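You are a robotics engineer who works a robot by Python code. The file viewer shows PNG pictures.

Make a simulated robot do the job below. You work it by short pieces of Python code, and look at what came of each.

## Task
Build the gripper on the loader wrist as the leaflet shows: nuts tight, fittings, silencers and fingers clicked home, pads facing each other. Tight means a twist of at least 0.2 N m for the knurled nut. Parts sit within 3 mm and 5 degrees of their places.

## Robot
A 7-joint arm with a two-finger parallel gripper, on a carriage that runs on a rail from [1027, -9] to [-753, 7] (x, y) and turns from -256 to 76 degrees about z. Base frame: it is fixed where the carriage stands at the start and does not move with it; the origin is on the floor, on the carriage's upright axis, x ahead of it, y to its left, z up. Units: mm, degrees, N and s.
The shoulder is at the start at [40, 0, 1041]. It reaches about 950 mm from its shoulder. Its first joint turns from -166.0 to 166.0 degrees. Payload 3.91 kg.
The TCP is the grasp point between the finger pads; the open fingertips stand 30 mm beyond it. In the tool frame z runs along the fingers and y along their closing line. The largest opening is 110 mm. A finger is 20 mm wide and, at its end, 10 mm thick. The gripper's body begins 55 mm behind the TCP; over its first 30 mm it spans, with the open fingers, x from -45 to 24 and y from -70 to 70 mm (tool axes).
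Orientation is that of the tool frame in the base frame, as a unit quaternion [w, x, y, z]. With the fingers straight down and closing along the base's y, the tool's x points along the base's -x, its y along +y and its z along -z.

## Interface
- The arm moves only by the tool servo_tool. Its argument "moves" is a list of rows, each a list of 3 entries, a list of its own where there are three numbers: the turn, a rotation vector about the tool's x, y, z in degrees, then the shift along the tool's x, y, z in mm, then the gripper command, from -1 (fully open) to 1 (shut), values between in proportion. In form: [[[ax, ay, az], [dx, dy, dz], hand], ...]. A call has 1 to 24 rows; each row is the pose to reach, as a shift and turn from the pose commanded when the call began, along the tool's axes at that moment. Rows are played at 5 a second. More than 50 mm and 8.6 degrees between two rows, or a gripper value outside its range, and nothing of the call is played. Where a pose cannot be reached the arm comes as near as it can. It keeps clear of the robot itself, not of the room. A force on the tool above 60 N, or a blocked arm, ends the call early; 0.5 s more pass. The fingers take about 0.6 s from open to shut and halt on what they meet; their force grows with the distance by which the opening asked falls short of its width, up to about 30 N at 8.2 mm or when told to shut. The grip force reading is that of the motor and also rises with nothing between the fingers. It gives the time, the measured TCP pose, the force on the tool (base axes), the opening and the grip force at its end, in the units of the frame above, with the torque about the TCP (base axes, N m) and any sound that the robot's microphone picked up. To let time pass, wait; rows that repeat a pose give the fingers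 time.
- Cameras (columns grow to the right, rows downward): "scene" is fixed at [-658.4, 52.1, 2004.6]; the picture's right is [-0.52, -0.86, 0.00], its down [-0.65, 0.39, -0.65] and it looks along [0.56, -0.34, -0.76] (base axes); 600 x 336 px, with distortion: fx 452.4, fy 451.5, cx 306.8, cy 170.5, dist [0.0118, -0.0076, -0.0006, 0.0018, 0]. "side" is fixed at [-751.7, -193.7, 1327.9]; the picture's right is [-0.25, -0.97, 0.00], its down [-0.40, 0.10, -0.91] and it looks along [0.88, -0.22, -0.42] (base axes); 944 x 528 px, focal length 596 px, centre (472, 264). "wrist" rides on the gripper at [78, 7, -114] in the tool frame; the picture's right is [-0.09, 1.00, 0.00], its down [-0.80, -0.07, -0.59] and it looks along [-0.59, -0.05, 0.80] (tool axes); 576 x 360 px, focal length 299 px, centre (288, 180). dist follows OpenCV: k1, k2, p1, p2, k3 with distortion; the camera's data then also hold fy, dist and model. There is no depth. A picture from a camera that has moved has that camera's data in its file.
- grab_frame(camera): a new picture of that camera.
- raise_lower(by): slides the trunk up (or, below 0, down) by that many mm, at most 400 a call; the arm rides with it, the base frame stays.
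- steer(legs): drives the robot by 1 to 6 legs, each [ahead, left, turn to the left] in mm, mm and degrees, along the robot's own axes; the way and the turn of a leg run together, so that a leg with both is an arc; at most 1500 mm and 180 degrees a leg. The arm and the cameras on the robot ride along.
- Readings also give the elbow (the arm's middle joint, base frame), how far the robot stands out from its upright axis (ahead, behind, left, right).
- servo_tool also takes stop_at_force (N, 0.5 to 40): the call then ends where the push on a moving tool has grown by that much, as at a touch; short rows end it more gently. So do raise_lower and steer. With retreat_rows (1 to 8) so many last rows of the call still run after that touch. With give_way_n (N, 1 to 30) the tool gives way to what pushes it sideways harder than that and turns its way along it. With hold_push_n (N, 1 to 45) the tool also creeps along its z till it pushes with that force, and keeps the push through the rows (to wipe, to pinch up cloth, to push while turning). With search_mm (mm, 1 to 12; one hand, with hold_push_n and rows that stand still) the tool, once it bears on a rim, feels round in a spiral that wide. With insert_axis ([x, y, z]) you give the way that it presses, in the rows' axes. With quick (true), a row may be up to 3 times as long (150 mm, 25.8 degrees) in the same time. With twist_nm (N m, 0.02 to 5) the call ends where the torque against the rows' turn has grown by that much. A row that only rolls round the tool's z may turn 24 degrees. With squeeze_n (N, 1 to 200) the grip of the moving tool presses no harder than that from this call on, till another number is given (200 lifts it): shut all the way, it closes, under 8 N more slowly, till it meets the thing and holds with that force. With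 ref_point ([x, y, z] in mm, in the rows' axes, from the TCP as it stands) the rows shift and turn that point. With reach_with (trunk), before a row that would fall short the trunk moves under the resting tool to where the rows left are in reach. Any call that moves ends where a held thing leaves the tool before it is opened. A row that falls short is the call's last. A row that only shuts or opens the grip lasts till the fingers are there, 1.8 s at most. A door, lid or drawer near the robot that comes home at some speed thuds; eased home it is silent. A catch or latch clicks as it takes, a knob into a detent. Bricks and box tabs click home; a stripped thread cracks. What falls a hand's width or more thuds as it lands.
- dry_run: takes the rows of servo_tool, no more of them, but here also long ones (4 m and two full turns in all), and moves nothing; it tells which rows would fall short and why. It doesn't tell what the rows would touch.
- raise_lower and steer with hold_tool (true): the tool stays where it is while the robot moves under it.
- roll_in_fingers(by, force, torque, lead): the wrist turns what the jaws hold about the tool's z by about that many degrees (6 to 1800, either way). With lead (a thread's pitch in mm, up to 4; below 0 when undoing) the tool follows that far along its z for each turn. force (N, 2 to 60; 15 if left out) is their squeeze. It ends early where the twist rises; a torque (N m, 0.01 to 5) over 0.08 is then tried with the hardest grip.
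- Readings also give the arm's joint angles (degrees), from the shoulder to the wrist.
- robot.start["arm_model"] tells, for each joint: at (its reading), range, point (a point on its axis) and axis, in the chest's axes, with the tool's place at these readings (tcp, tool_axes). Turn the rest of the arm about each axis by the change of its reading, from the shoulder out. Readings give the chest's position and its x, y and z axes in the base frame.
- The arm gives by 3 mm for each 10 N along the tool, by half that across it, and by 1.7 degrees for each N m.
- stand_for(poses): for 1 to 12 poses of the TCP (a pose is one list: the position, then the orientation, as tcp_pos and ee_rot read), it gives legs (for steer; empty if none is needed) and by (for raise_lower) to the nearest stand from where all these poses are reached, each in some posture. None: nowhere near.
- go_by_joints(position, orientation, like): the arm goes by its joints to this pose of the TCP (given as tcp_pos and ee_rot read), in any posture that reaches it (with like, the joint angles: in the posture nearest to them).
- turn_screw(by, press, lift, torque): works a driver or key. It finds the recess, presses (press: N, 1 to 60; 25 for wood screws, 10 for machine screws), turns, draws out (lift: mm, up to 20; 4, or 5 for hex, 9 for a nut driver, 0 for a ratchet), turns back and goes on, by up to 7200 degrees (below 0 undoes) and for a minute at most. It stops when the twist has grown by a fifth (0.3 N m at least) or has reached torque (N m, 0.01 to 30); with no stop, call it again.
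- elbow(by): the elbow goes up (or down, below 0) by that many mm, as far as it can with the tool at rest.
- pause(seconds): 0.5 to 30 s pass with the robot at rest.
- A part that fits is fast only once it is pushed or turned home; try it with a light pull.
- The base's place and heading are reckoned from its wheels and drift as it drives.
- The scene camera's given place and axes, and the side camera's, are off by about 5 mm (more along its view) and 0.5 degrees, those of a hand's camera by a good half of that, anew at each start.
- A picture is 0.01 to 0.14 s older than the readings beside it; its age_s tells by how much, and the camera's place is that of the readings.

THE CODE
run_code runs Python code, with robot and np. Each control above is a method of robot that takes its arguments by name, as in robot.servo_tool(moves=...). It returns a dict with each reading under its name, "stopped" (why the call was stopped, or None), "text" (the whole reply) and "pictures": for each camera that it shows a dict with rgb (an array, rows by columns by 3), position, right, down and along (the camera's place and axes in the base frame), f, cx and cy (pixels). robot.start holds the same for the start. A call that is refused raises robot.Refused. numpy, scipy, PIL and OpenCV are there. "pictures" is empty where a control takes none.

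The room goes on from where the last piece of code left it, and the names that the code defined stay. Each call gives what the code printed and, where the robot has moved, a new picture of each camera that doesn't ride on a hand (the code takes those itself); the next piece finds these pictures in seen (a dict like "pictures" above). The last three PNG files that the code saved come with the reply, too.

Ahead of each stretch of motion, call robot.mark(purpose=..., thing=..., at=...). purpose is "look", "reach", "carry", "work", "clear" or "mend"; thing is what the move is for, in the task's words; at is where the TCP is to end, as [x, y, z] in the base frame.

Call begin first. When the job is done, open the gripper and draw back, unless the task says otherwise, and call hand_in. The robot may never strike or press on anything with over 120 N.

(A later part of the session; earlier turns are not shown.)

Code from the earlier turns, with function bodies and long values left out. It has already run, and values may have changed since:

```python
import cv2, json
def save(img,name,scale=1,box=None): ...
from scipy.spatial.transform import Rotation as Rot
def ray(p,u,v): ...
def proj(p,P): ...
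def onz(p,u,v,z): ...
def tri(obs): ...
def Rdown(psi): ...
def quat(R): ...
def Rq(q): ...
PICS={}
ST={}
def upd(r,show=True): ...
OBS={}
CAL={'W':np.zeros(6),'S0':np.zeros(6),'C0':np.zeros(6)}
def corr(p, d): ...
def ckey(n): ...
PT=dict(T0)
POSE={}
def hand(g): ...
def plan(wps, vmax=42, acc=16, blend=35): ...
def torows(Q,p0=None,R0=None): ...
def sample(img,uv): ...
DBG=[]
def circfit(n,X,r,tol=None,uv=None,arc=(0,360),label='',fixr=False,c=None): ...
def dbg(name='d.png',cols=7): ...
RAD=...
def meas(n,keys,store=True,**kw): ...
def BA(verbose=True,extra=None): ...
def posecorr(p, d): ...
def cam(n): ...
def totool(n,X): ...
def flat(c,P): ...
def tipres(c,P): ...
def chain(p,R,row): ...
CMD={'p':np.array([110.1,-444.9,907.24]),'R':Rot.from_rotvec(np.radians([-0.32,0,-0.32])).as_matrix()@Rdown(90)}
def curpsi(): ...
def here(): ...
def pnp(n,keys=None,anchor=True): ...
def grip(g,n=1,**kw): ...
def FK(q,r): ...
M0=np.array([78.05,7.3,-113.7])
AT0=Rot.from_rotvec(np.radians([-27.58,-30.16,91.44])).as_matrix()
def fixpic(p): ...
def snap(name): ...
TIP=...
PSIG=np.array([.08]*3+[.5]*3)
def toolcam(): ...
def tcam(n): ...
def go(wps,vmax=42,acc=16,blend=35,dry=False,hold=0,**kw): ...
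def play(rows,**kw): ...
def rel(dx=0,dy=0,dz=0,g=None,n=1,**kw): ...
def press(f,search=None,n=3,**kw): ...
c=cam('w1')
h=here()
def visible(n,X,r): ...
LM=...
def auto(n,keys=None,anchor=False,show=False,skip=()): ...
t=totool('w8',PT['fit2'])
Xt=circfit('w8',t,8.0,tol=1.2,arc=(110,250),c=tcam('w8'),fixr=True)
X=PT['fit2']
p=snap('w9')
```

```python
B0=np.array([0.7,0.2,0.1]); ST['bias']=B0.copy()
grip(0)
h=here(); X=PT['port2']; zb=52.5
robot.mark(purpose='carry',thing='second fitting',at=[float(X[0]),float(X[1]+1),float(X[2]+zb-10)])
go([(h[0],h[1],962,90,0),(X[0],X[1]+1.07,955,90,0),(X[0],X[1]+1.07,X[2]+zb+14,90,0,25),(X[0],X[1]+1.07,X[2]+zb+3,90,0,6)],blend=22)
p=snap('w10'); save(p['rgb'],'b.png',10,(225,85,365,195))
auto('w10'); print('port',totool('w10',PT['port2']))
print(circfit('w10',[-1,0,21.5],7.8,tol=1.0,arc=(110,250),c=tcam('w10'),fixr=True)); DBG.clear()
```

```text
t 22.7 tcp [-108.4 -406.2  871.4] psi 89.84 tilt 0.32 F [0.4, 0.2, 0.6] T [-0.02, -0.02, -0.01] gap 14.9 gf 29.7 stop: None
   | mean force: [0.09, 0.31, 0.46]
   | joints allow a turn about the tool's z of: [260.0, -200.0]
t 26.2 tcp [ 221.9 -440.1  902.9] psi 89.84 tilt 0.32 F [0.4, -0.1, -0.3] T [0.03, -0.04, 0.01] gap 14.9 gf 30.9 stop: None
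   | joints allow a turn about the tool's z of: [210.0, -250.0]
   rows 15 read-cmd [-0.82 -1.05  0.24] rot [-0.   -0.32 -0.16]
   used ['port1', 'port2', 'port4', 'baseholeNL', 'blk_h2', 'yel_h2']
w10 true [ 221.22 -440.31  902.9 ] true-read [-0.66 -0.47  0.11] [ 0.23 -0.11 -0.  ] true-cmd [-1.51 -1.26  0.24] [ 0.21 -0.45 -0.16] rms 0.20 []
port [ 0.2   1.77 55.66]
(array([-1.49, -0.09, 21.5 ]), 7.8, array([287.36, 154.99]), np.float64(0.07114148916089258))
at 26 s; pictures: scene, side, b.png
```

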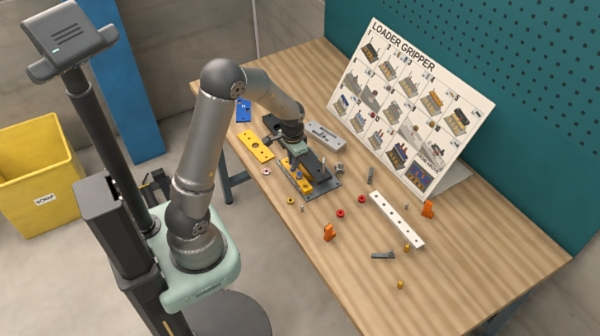

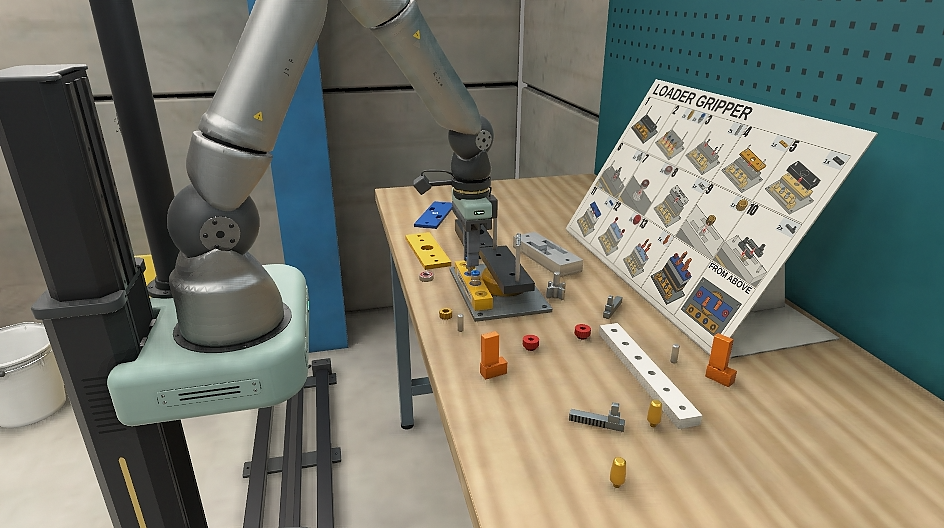

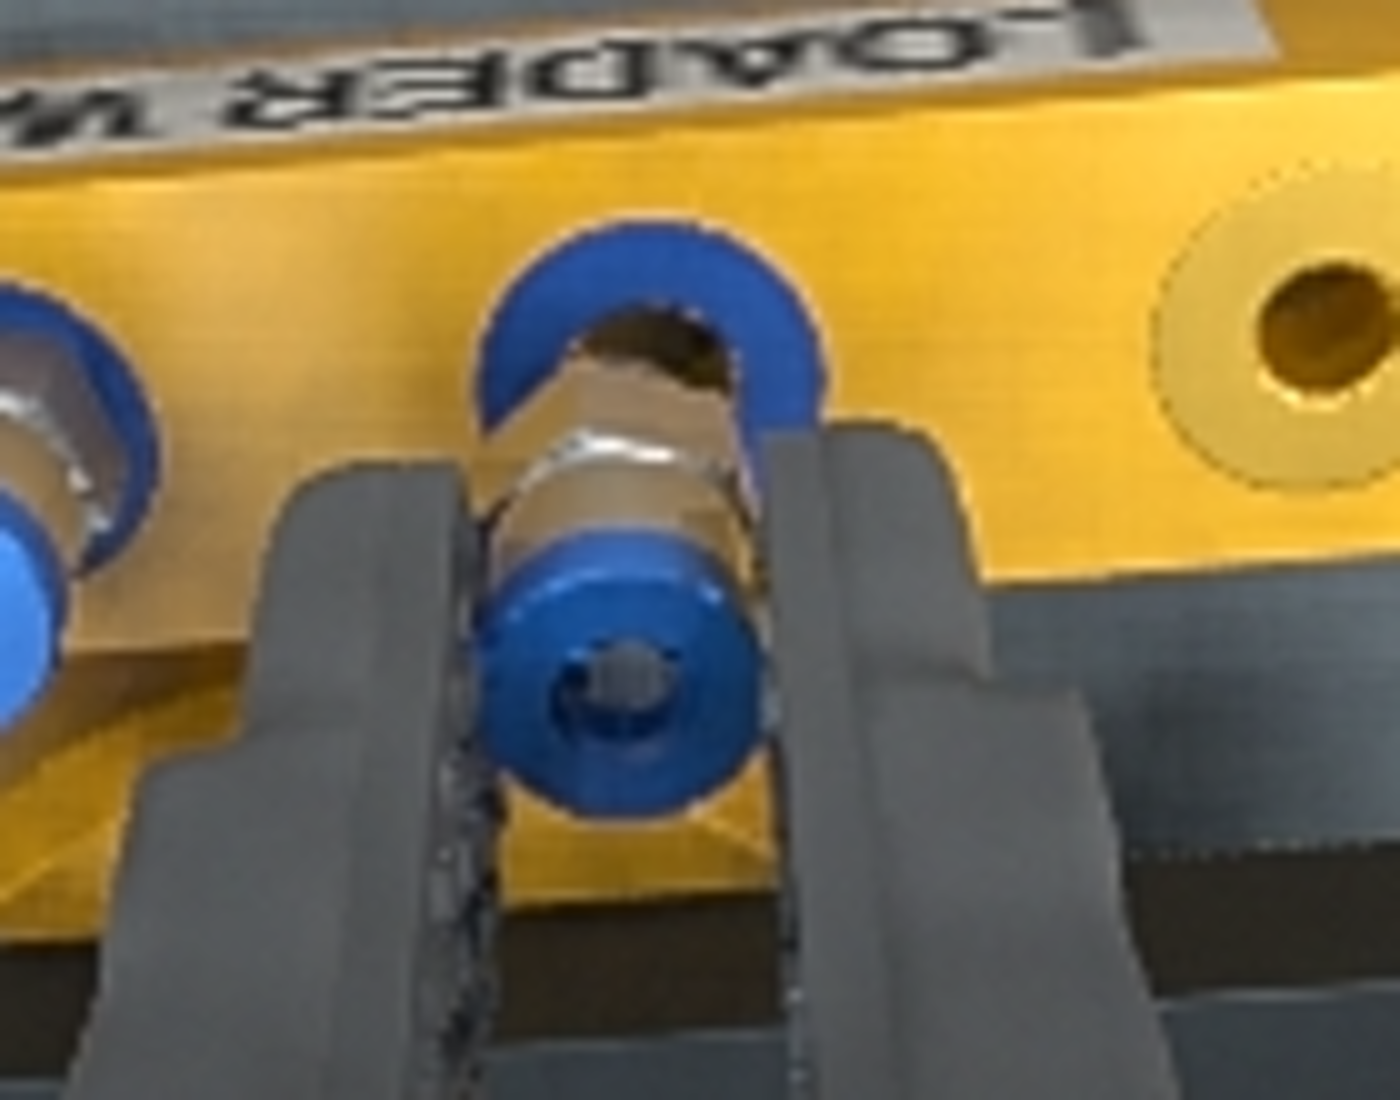

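```python
GROUPS=[['port1','port2','port3','port4'],['dowelholeA','dowelholeB'],['baseholeNL','baseholeNR'],['studA_top','studB_top'],['wh1','wh6'],['nut1','nut2'],['sil1','sil2'],['dowel1','dowel2'],['yel_h1','yel_h2','yel_c'],['blk_h1','blk_h2'],['gry_h1','gry_h2'],['blu_h1','blu_h2']]
TOOLOBS=[(np.array([9.1*sx,sy*PICS[n]['gap']/2,30]),np.array(uv),0.9) for n,uv,sx,sy in TIP]
def BA(verbose=True,iters=5):
    cnt={}
    for _,k in OBS: cnt[k]=cnt.get(k,0)+1
    names=sorted(k for k in cnt if cnt[k]>=2); idx={k:i for i,k in enumerate(names)}
    pics=sorted({n for n,k in OBS if k in idx}); wp=[n for n in pics if ckey(n)=='W']
    for k in names:
        if k not in PT: PT[k]=tri([(cam(n),*OBS[(n,kk)]) for (n,kk) in OBS if kk==k])[0]
    by={n:[k for (nn,k) in OBS if nn==n and k in idx] for n in pics}
    x=np.concatenate([CAL['W'],CAL['S0'],CAL['C0']]+[POSE.get(n,np.zeros(6)) for n in wp]+[PT[k] for k in names]); o=18+6*len(wp); N=len(x)
    q0={'position':M0,'right':AT0[:,0],'down':AT0[:,1],'along':AT0[:,2],'f':299.3,'cx':288.,'cy':180.}
    for it in range(iters):
        Hs=np.zeros((N,N)); g=np.zeros(N); D={}
        def add(J,e,cols,rob=True):
            w_=1/np.sqrt(1+(e/2)**2) if rob else np.ones(len(e))
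            Hs[np.ix_(cols,cols)]+=J.T@(J*w_[:,None]); g[cols]+=J.T@(e*w_)
        for n in pics:
            ci={'W':0,'S0':6,'C0':12}[ckey(n)]; cols=list(range(ci,ci+6))
            if n in wp: cols+=list(range(18+6*wp.index(n),24+6*wp.index(n)))
            ix=[idx[k] for k in by[n]]; P=x[o:].reshape(-1,3)[ix]; UV=np.array([OBS[(n,k)] for k in by[n]]); sg=0.15 if n in wp else 0.3
            def mk(v):
                q=corr(PICS[n],v[:6]); return posecorr(q,v[6:]) if len(v)>6 else q
            v=x[cols]; c=mk(v); u=proj(c,P); e=(u-UV); D[n]=e
            J=np.zeros((2*len(ix),len(cols)+3*len(ix)))
            for j in range(len(cols)):
                vv=v.copy(); vv[j]+=1e-3; J[:,j]=((proj(mk(vv),P)-u)/1e-3).ravel()
            for j in range(3):
                d=(proj(c,P+np.eye(3)[j]*1e-3)-u)/1e-3
                for i in range(len(ix)): J[2*i:2*i+2,len(cols)+3*i+j]=d[i]
            add(J/sg,e.ravel()/sg,cols+[o+3*i+j for i in ix for j in range(3)])
        P=np.array([t[0] for t in TOOLOBS]); UV=np.array([t[1] for t in TOOLOBS]); sg=np.repeat([t[2] for t in TOOLOBS],2)
        u=proj(corr(q0,x[:6]),P); J=np.stack([((proj(corr(q0,x[:6]+np.eye(6)[j]*1e-3),P)-u)/1e-3).ravel() for j in range(6)],1)
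        add(J/sg[:,None],(u-UV).ravel()/sg,list(range(6)))
        sg=np.concatenate([[.3]*3+[2.5]*3,[.7]*3+[8]*3,[.7]*3+[8]*3]+[PSIG]*len(wp)); add(np.diag(1/sg),x[:o]/sg,list(range(o)),False)
        for grp in GROUPS:
            cols=[o+3*idx[k]+2 for k in grp if k in idx]
            if len(cols)>1:
                J=(np.eye(len(cols))-1/len(cols))/0.15; add(J,J@x[cols],cols,False)
        x=x-np.linalg.solve(Hs+1e-6*np.eye(N),g)
    CAL['W'],CAL['S0'],CAL['C0']=x[:6].copy(),x[6:12].copy(),x[12:18].copy()
    for i,n in enumerate(wp): POSE[n]=x[18+6*i:24+6*i].copy()
    for k,i in idx.items(): PT[k]=x[o+3*i:o+3*i+3].copy()
    sd=np.sqrt(np.diag(np.linalg.inv(Hs+1e-6*np.eye(N))))
    if verbose:
        print('W',CAL['W'],'sd',sd[:6])
        bad=[(n,k,ee.round(1).tolist()) for n,e in D.items() for k,ee in zip(by[n],e) if np.hypot(*ee)>(0.55 if n in wp else 1)]
        if bad: print('   outliers',bad)
    return {k:sd[o+3*i:o+3*i+3] for k,i in idx.items()}
def report(n):
    p=PICS[n]; c=cam(n); print(n,'true',c['tcp'],'true-read',c['tcp']-p['tcp'],'true-cmd',c['tcp']-p['cmd'],'tilt',np.degrees(Rot.from_matrix(c['Rt']@p['cmdR'].T).as_rotvec()))
del OBS[('w10','port2')]
import time; t=time.time(); sd=BA(); print(time.time()-t); report('w10'); print('port',totool('w10',PT['port2']))
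upd(robot.pause(seconds=0.5))
p=snap('w11'); auto('w11',skip=['port2']); print('port',totool('w11',PT['port2']))
```

```text
W [ 0.03  0.13  0.3  -0.46 -2.71 -3.48] sd [0.09 0.08 0.07 0.28 0.31 0.66]
0.22030067443847656
w10 true [ 221.55 -440.14  902.65] true-read [-0.33 -0.3  -0.14] true-cmd [-1.18 -1.09 -0.01] tilt [-0.04 -0.35 -0.15]
port [ 0.04  1.82 55.76]
t 26.7 tcp [ 222.  -440.1  902.9] psi 89.84 tilt 0.32 F [-0.4, 0.9, -0.4] T [0.01, 0.0, 0.0] gap 14.9 gf 29.6 stop: None
   | mean force: [0.08, -0.8, -0.1]
   used ['port1', 'port4', 'baseholeNL', 'blk_h2', 'yel_h2']
w11 true [ 221.8  -440.07  902.63] true-read [-0.18 -0.18 -0.22] [-0.03  0.01 -0.01] true-cmd [-0.92 -1.02 -0.03] [-0.05 -0.33 -0.16] rms 0.04 []
port [-0.03  1.59 55.73]
at 27 s; pictures: scene, side
```

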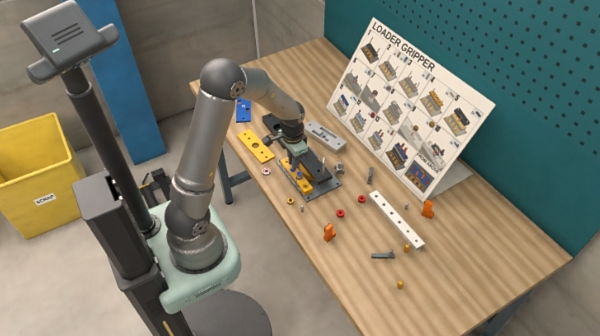

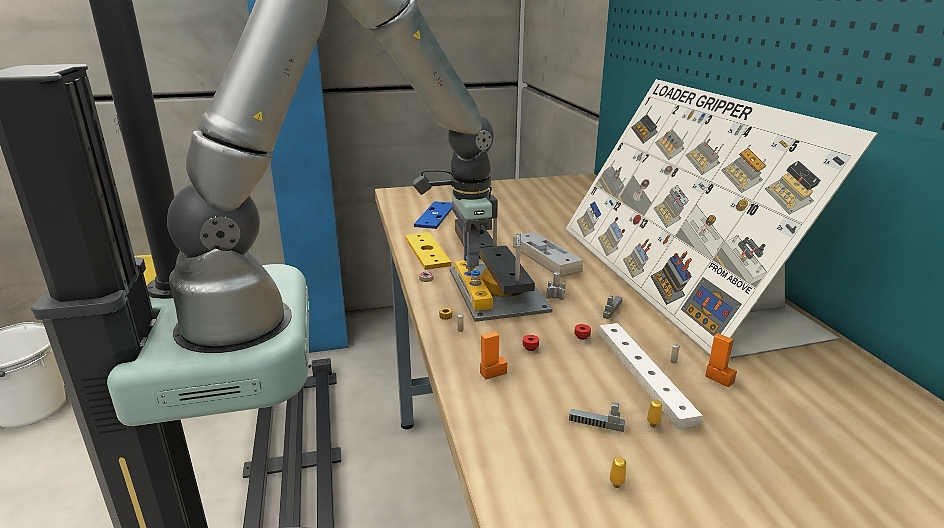

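```python
rel(0.9,1.6,2.0)
p=snap('w12'); auto('w12',skip=['port2']); t=totool('w12',PT['port2']); print('port',t)
```

```text
t 27.1 tcp [ 224.6 -439.7  900.3] psi 89.84 tilt 0.16 F [0.2, -0.5, -0.4] T [0.0, 0.01, -0.02] gap 14.9 gf 30.5 stop: None
   | joints allow a turn about the tool's z of: [210.0, -250.0]
   rows 1 read-cmd [ 0.28 -1.55 -0.36] rot [-0.   -0.16 -0.16]
   used ['port1', 'port4', 'baseholeNL', 'blk_h2', 'yel_h2']
w12 true [ 223.74 -438.94  900.34] true-read [-0.42  0.83 -0.09] [-0.01 -0.09 -0.06] true-cmd [-0.58 -0.79 -0.32] [-0.01 -0.31 -0.16] rms 0.03 []
port [-1.2  -0.33 53.43]
at 27 s; pictures: scene, side
```

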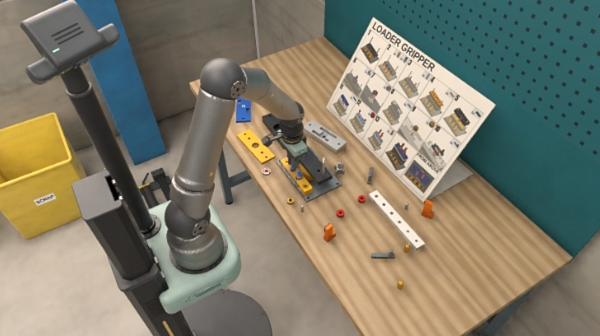

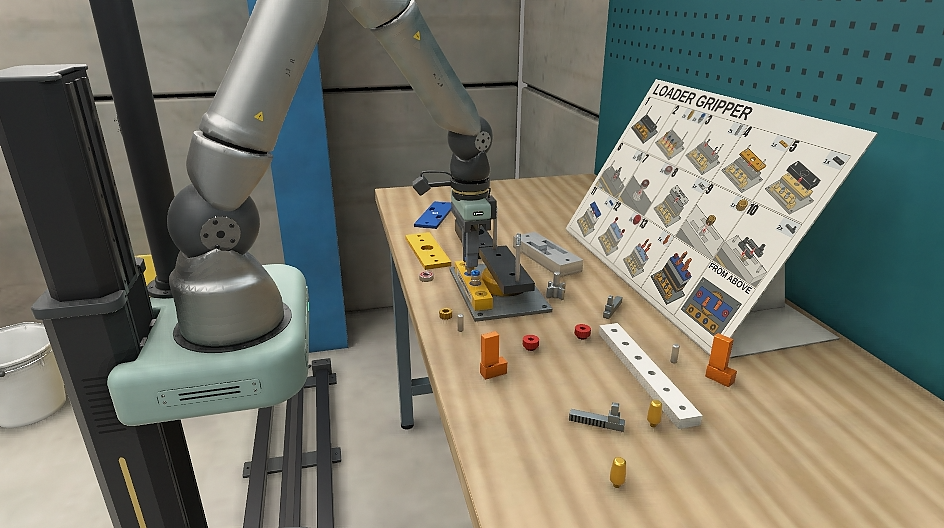

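```python
X=PT['port2']
robot.mark(purpose='work',thing='second fitting',at=[float(X[0]),float(X[1]),890])
ST['bias']=np.zeros(3)
r=press(20,search=2)
p=snap('w13'); save(p['rgb'],'b.png',10,(225,85,365,195)); c=auto('w13',skip=['port2']); print('port',totool('w13',PT['port2']))
CMD['p']=c['tcp'].copy(); CMD['R']=c['Rt'].copy()
if 'snap' in r['text']:
    r=rel(0,0,-3,n=3,stop_at_force=4)
```

```text
t 29.5 tcp [ 224.2 -439.8  889.8] psi 89.84 tilt 0.36 F [-0.7, 0.9, 0.8] T [0.05, 0.01, 0.0] gap 14.9 gf 29.8 stop: stopped in row 3: it sank and bears again, or is held from two sides; the commanded pose is now the measured one
   | mean force: [-0.55, -0.16, 5.57]
   | joints allow a turn about the tool's z of: [210.0, -250.0]
   | the tool went since the first touch: [-0.2, -0.1, -0.9]
   | heard: snap
   | stopped in row 3: it sank and bears again, or is held from two sides; the commanded pose is now the measured one
   rows 3 read-cmd [-0.1   0.13  0.24] rot [-0.16 -0.32 -0.16]
   used ['port1', 'port4', 'baseholeNL', 'blk_h2', 'yel_h2']
w13 true [ 223.49 -439.21  890.1 ] true-read [-0.53 -0.72  0.17] [-0.08 -0.07 -0.03] true-cmd [-0.82  0.73  0.54] [-0.16 -0.45 -0.26] rms 0.04 []
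port [-0.82 -0.12 43.19]
t 30.7 tcp [ 224.2 -439.8  889.8] psi 89.84 tilt 0.47 F [0.4, 0.2, -1.0] T [0.0, 0.03, -0.03] gap 14.9 gf 30.1 stop: stopped in row 3: the force on the tool changed by as much as was asked; the commanded pose now lies on the row's line, as far along as the tool got
   | joints allow a turn about the tool's z of: [210.0, -250.0]
   | stopped in row 3: the force on the tool changed by as much as was asked; the commanded pose now lies on the row's line, as far along as the tool got
   rows 3 read-cmd [ 0.71 -0.59  0.01] rot [-0.08  0.04  0.1 ]
at 31 s; pictures: scene, side, b.png
```

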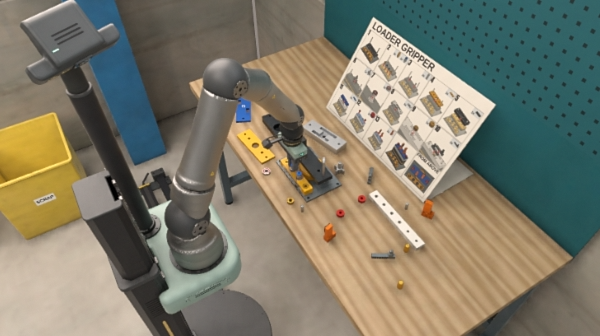

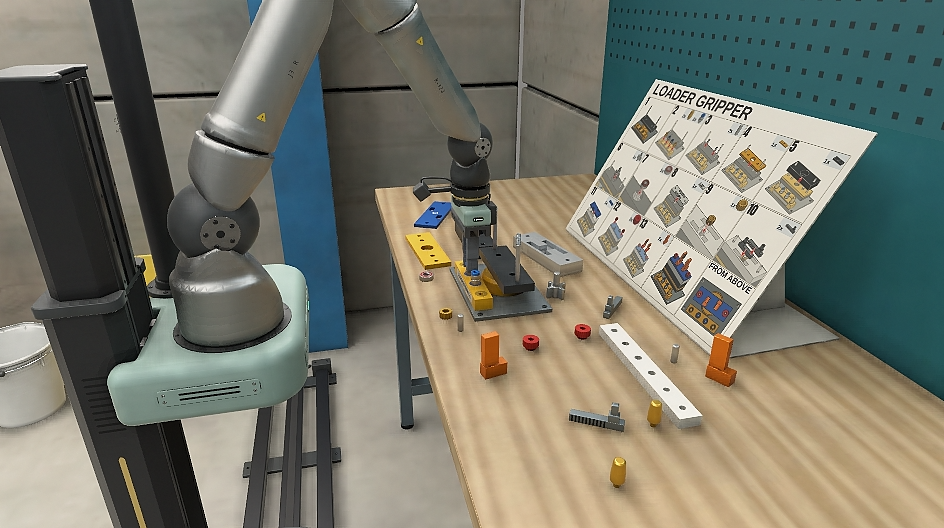

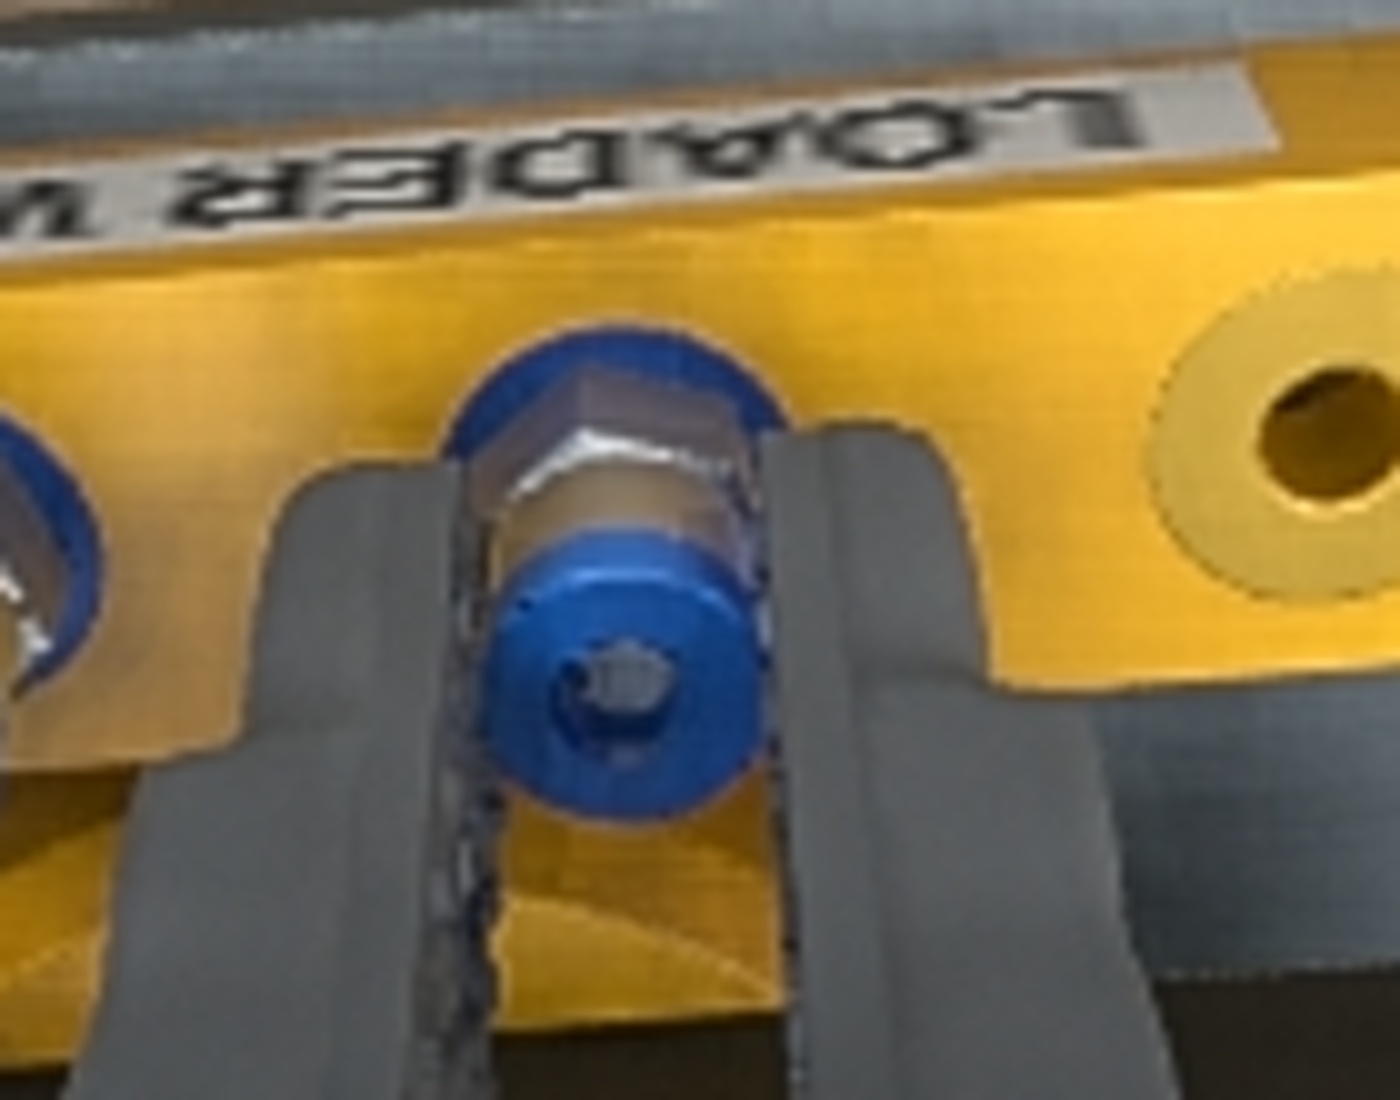

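```python
h=here()
robot.mark(purpose='clear',thing='second fitting',at=[float(h[0]),float(h[1]),940])
grip(28)
X=PT['sil1']
robot.mark(purpose='reach',thing='silencer',at=[float(X[0]),float(X[1]),864])
go([(h[0],h[1],945,90,28),(70,-447,950,90,30),(X[0],X[1],945,90,30),(X[0],X[1],X[2]+42,90,30)],blend=30)
p=snap('w14'); save(p['rgb'],'a.png',2.5); save(p['rgb'],'b.png',10,(225,75,365,185))
auto('w14')
```

```text
t 31.3 tcp [ 222.6 -439.9  890.4] psi 89.84 tilt 0.47 F [0.0, -0.3, -0.7] T [-0.02, 0.02, 0.04] gap 29.0 gf 0.0 stop: None
   | mean force: [0.07, 0.41, 0.26]
   | joints allow a turn about the tool's z of: [210.0, -250.0]
t 35.0 tcp [-214.7 -573.7  894.3] psi 90.16 tilt 0.16 F [0.7, 0.8, -0.2] T [0.0, 0.01, 0.01] gap 29.7 gf 0.1 stop: None
   | joints allow a turn about the tool's z of: [240.0, -170.0]
   rows 16 read-cmd [ 0.42 -0.3  -1.12] rot [0.   0.16 0.16]
   used ['wh6']
w14 true [-215.54 -573.92  894.89] true-read [-0.08 -0.36  0.25] [-0.01  0.   -0.  ] true-cmd [-0.42 -0.52 -0.52] [0.01 0.15 0.2 ] rms 0.01 []
at 35 s; pictures: scene, side, a.png, b.png
```

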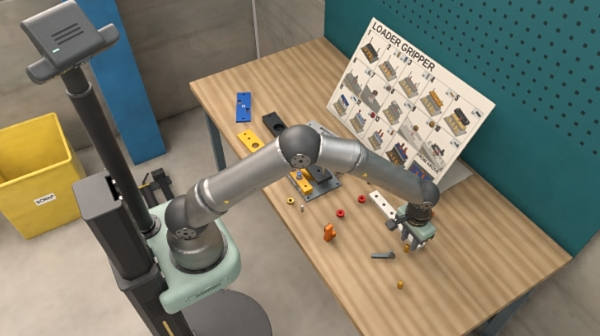

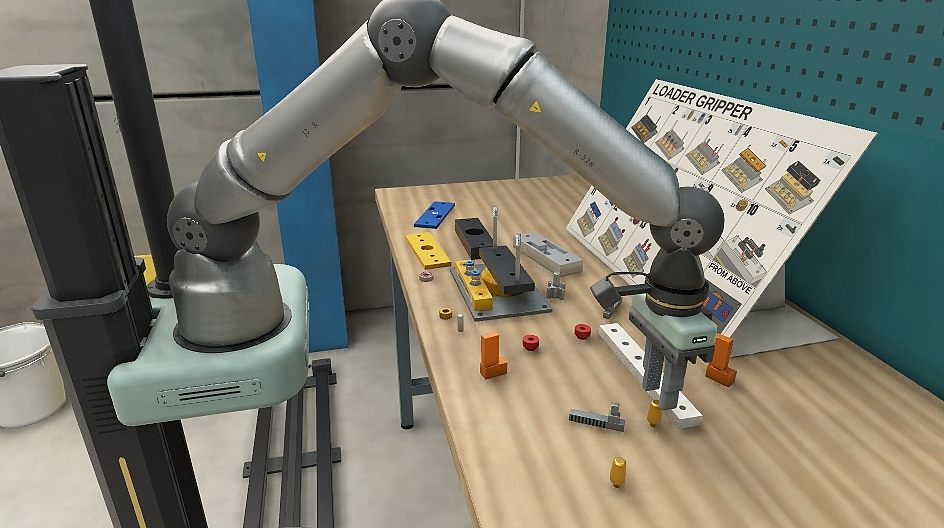

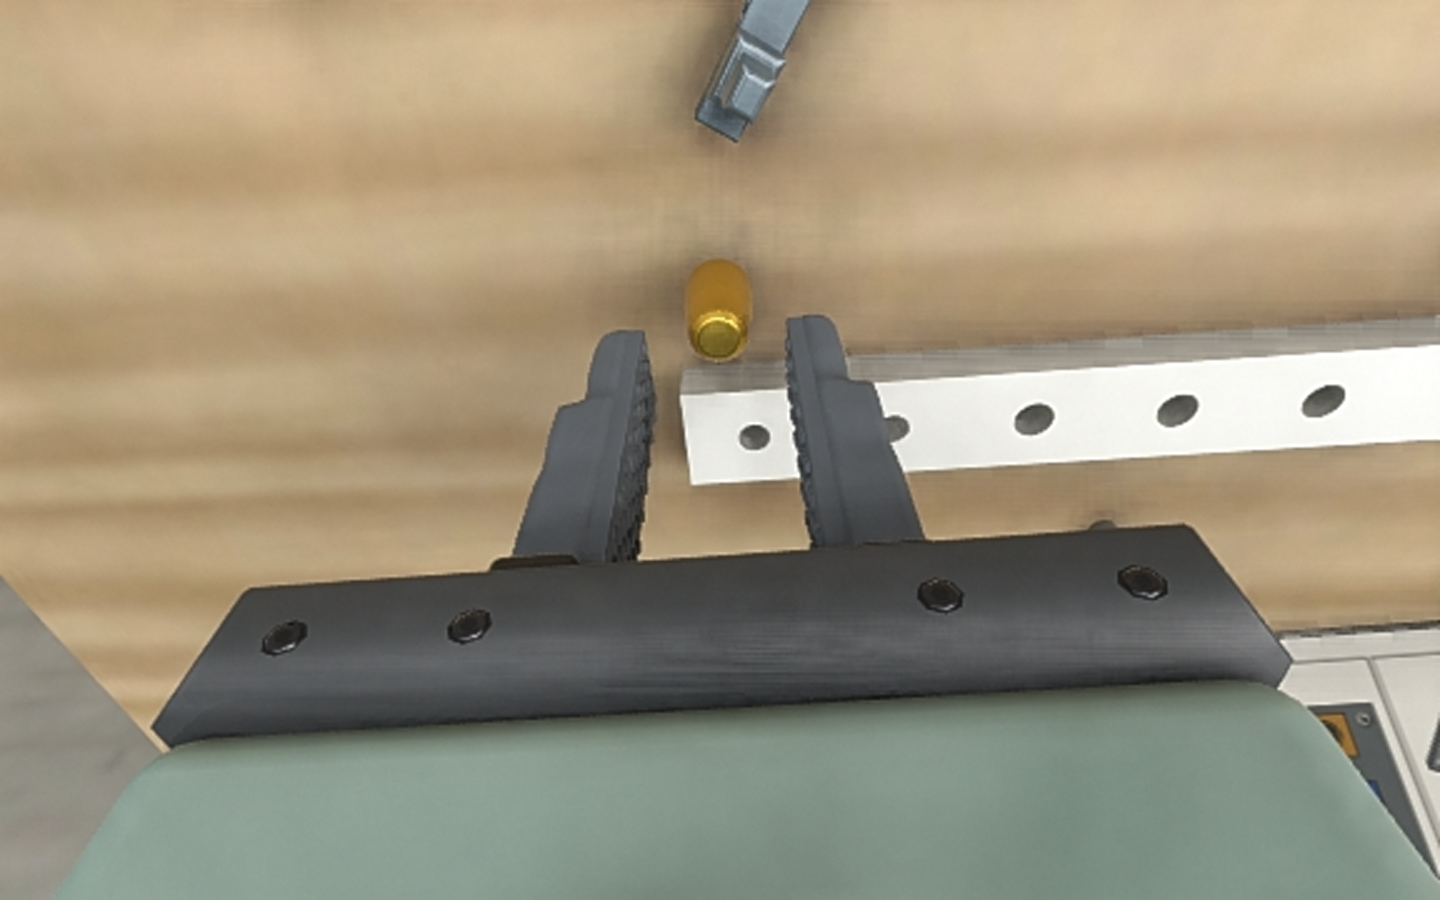

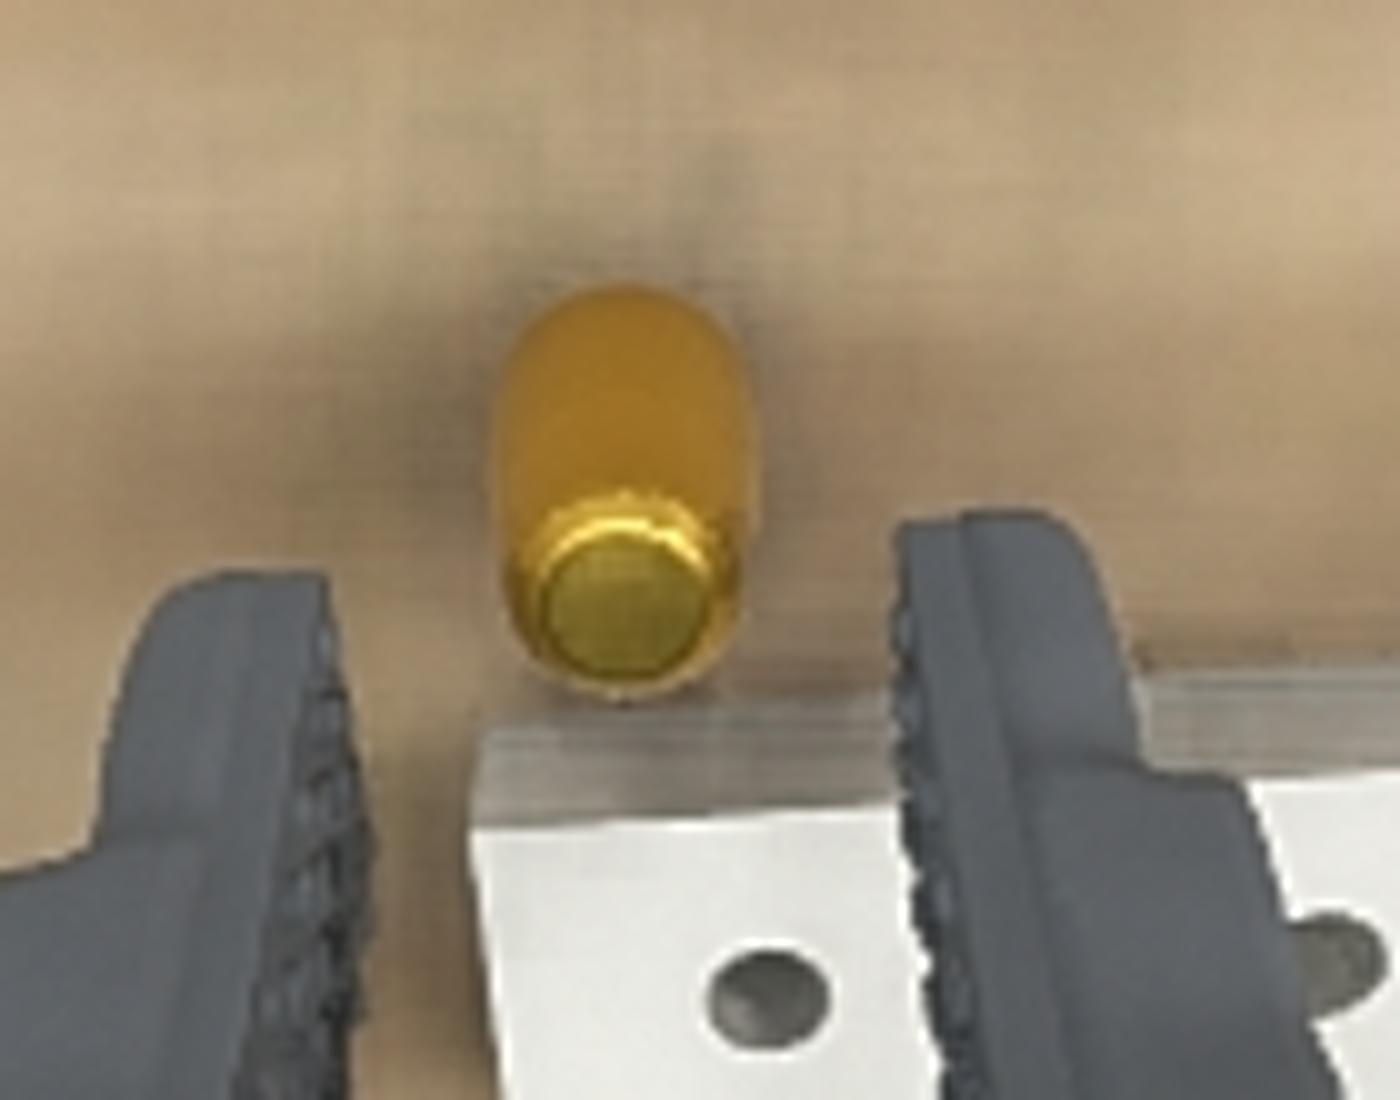

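```python
RAD['sil1']=RAD['sil2']=4.9
meas('w14',[('sil1',(225+62.6,75+60.6))],tol=0.9)
BA(); report('w14'); X=PT['sil1']; print(X,totool('w14',X))
ST['bias']=0.7*(cam('w14')['tcp']-PICS['w14']['cmd'])
go([(X[0],X[1],X[2]+33,90,30),(X[0],X[1],X[2]+9,90,30)],vmax=14,blend=3)
p=snap('w15'); save(p['rgb'],'b.png',10,(225,85,365,195))
auto('w15'); meas('w15',['sil1'],tol=0.9); BA(); report('w15'); print(PT['sil1'],totool('w15',PT['sil1'])); dbg()
```

```text
w14 sil1 [-215.62 -574.69  853.42] r 4.98 e 0.07 d [-0.5  -1.29]
W [ 0.03  0.16  0.31 -0.54 -2.69 -3.48] sd [0.09 0.07 0.06 0.25 0.3  0.66]
w14 true [-215.39 -573.47  894.9 ] true-read [0.08 0.09 0.26] true-cmd [-0.27 -0.06 -0.52] tilt [-0.01  0.15  0.18]
[-215.44 -574.22  853.33] [-0.74  0.06 41.57]
t 36.3 tcp [-214.5 -575.   863.2] psi 90.16 tilt 0.16 F [-0.1, -0.2, -0.8] T [-0.03, -0.03, -0.02] gap 29.7 gf 0.1 stop: None
   | joints allow a turn about the tool's z of: [240.0, -180.0]
   rows 4 read-cmd [ 0.75 -0.82  0.5 ] rot [0.   0.16 0.16]
   used ['wh6']
w15 true [-215.41 -575.86  863.04] true-read [ 0.09 -0.76  0.64] [-0.02 -0.   -0.  ] true-cmd [-0.16 -1.68  0.35] [-0.08  0.2   0.15] rms 0.01 []
w15 sil1 [-215.43 -574.57  853.33] r 4.99 e 0.05 d [ 0.01 -0.35]
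W [ 0.06  0.14  0.34 -0.5  -2.61 -3.47] sd [0.08 0.07 0.05 0.25 0.3  0.66]
   outliers [('ov0', 'sil1', [-0.1, 0.6])]
w15 true [-215.46 -575.42  862.92] true-read [ 0.04 -0.32  0.51] true-cmd [-0.21 -1.24  0.22] tilt [-0.1   0.2   0.14]
[-215.48 -574.01  853.36] [1.43 0.02 9.55]
at 36 s; pictures: scene, side, b.png, d.png
```

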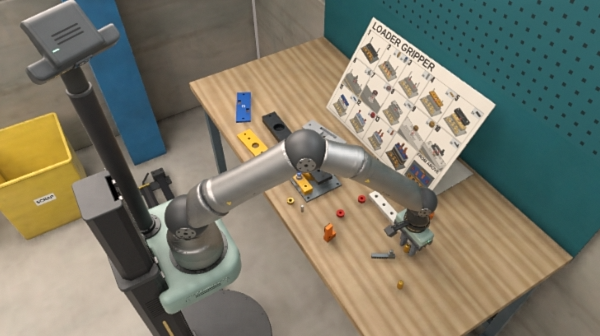

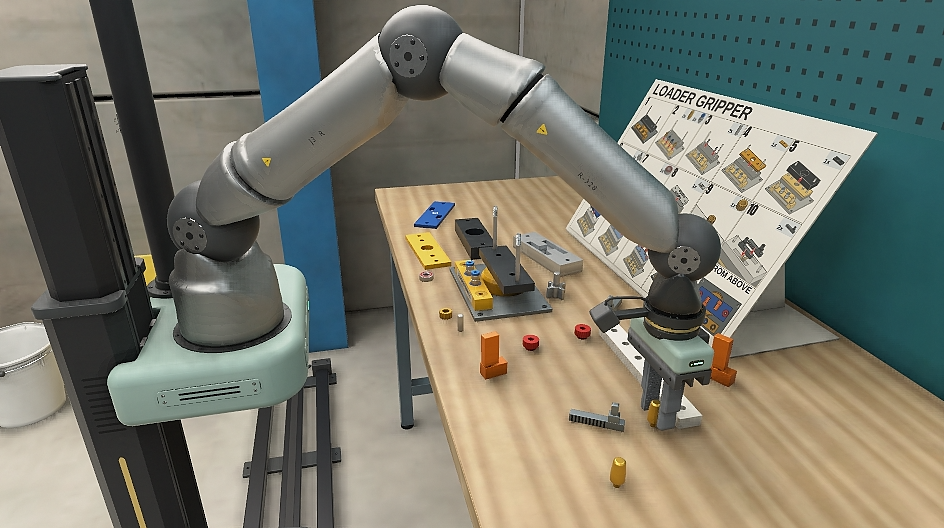

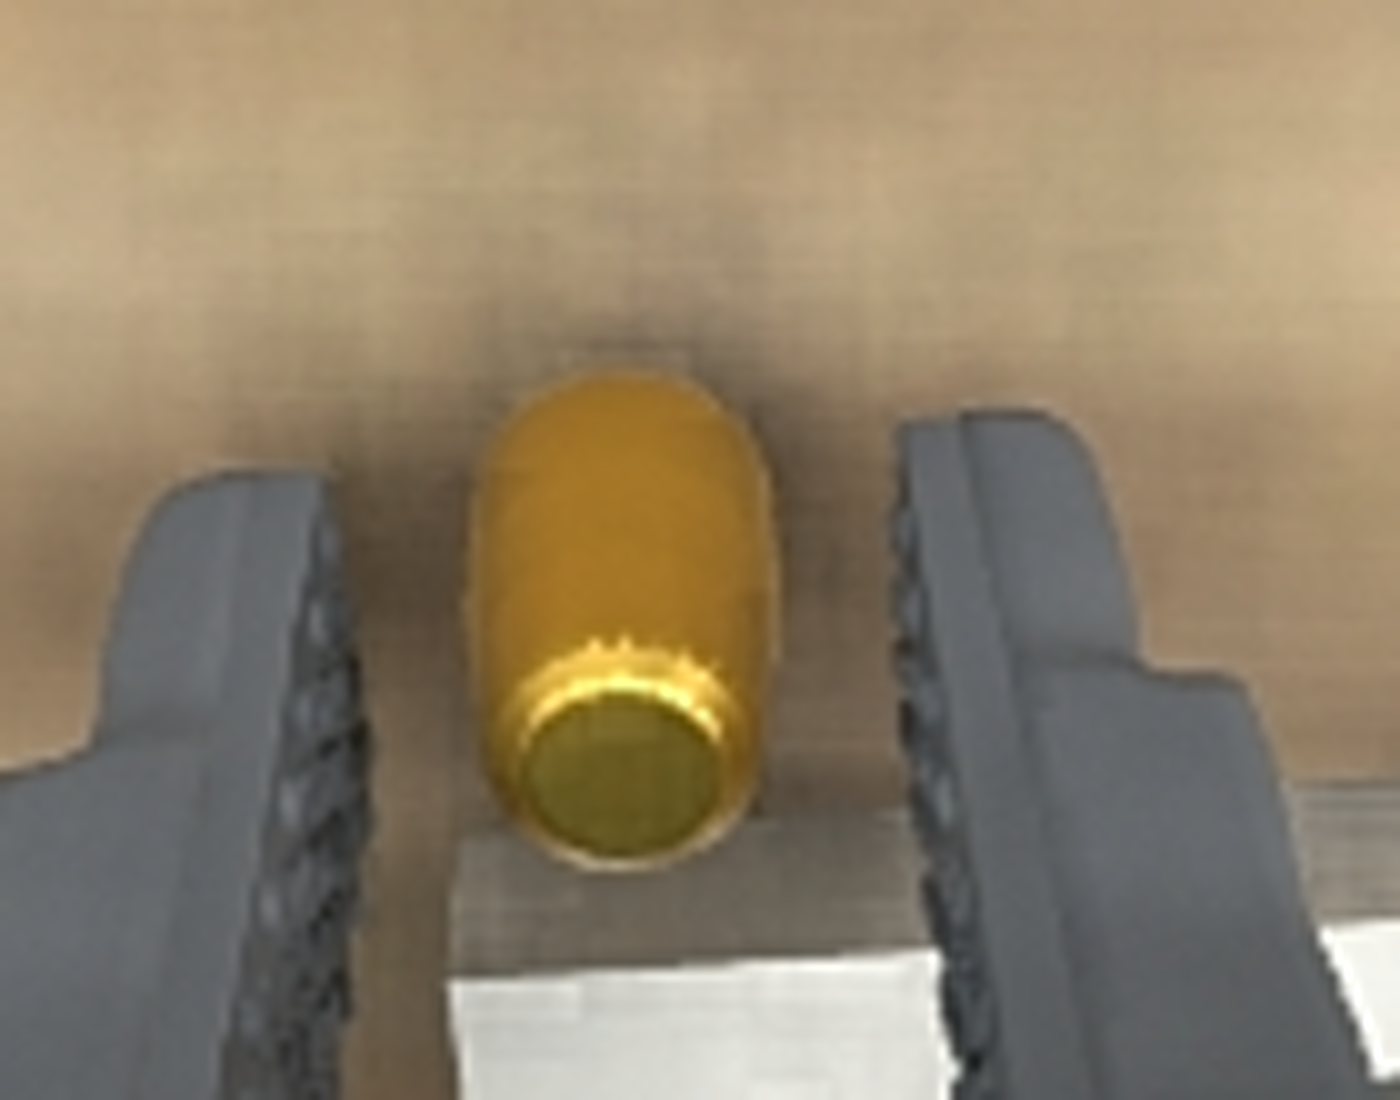

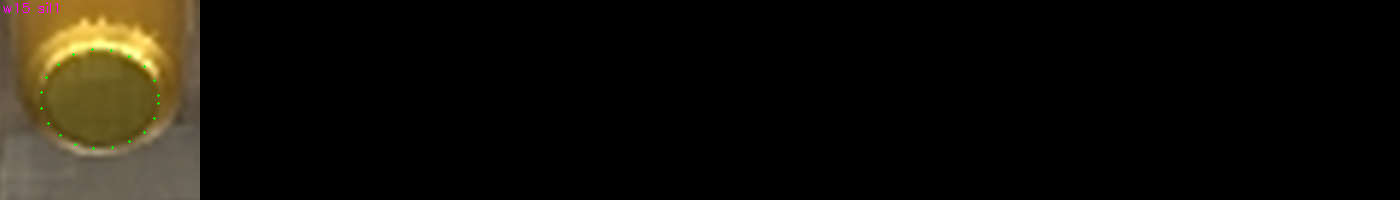

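```python
grip(0)
ST['bias']=np.array([-0.3,-0.7,0.])
h=here(); X=PT['port4']; zb=44.5; ox=1.43
robot.mark(purpose='carry',thing='silencer',at=[float(X[0]),float(X[1]-ox),float(X[2]+zb-9)])
go([(h[0],h[1],945,90,0),(50,-452,945,90,0),(X[0],X[1]-ox,935,90,0),(X[0],X[1]-ox,X[2]+zb+12,90,0,25),(X[0],X[1]-ox,X[2]+zb+3,90,0,6)],blend=25)
p=snap('w16'); save(p['rgb'],'b.png',10,(225,85,365,195))
LM.remove('port2')
auto('w16',skip=['port4']); BA(); report('w16'); print('port',totool('w16',PT['port4']))
print(circfit('w16',[1.4,0,9.55],5.0,tol=1.0,c=tcam('w16'))); DBG.clear()
```

```text
t 36.8 tcp [-214.5 -575.   862.9] psi 90.16 tilt 0.16 F [1.1, 0.0, -0.6] T [0.02, 0.01, 0.0] gap 15.4 gf 30.3 stop: None
   | mean force: [-0.09, -0.13, -0.59]
   | joints allow a turn about the tool's z of: [240.0, -180.0]
t 40.3 tcp [ 141.  -439.6  895.1] psi 90.16 tilt 0.16 F [0.0, 0.1, -0.1] T [0.01, 0.03, 0.04] gap 15.4 gf 30.4 stop: None
   | joints allow a turn about the tool's z of: [220.0, -240.0]
   rows 15 read-cmd [0.76 0.28 0.92] rot [0.   0.16 0.16]
   used ['port1', 'baseholeNL', 'nut1', 'dowel1']
w16 true [ 141.3  -439.71  894.74] true-read [ 0.12 -0.1  -0.34] [0.04 0.04 0.03] true-cmd [1.05 0.16 0.56] [0.01 0.19 0.15] rms 0.08 []
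W [ 0.06  0.14  0.34 -0.49 -2.61 -3.47] sd [0.08 0.07 0.05 0.25 0.29 0.66]
   outliers [('ov0', 'sil1', [-0.1, 0.6])]
w16 true [ 141.26 -439.68  894.77] true-read [ 0.08 -0.07 -0.31] true-cmd [1.02 0.2  0.59] tilt [-0.01  0.18  0.15]
port [ 0.56 -1.17 48.06]
(array([ 1.12, -0.2 ,  9.55]), np.float64(4.964101170986643), array([286.77, 163.19]), np.float64(0.06684656657482524))
at 40 s; pictures: scene, side, b.png
```

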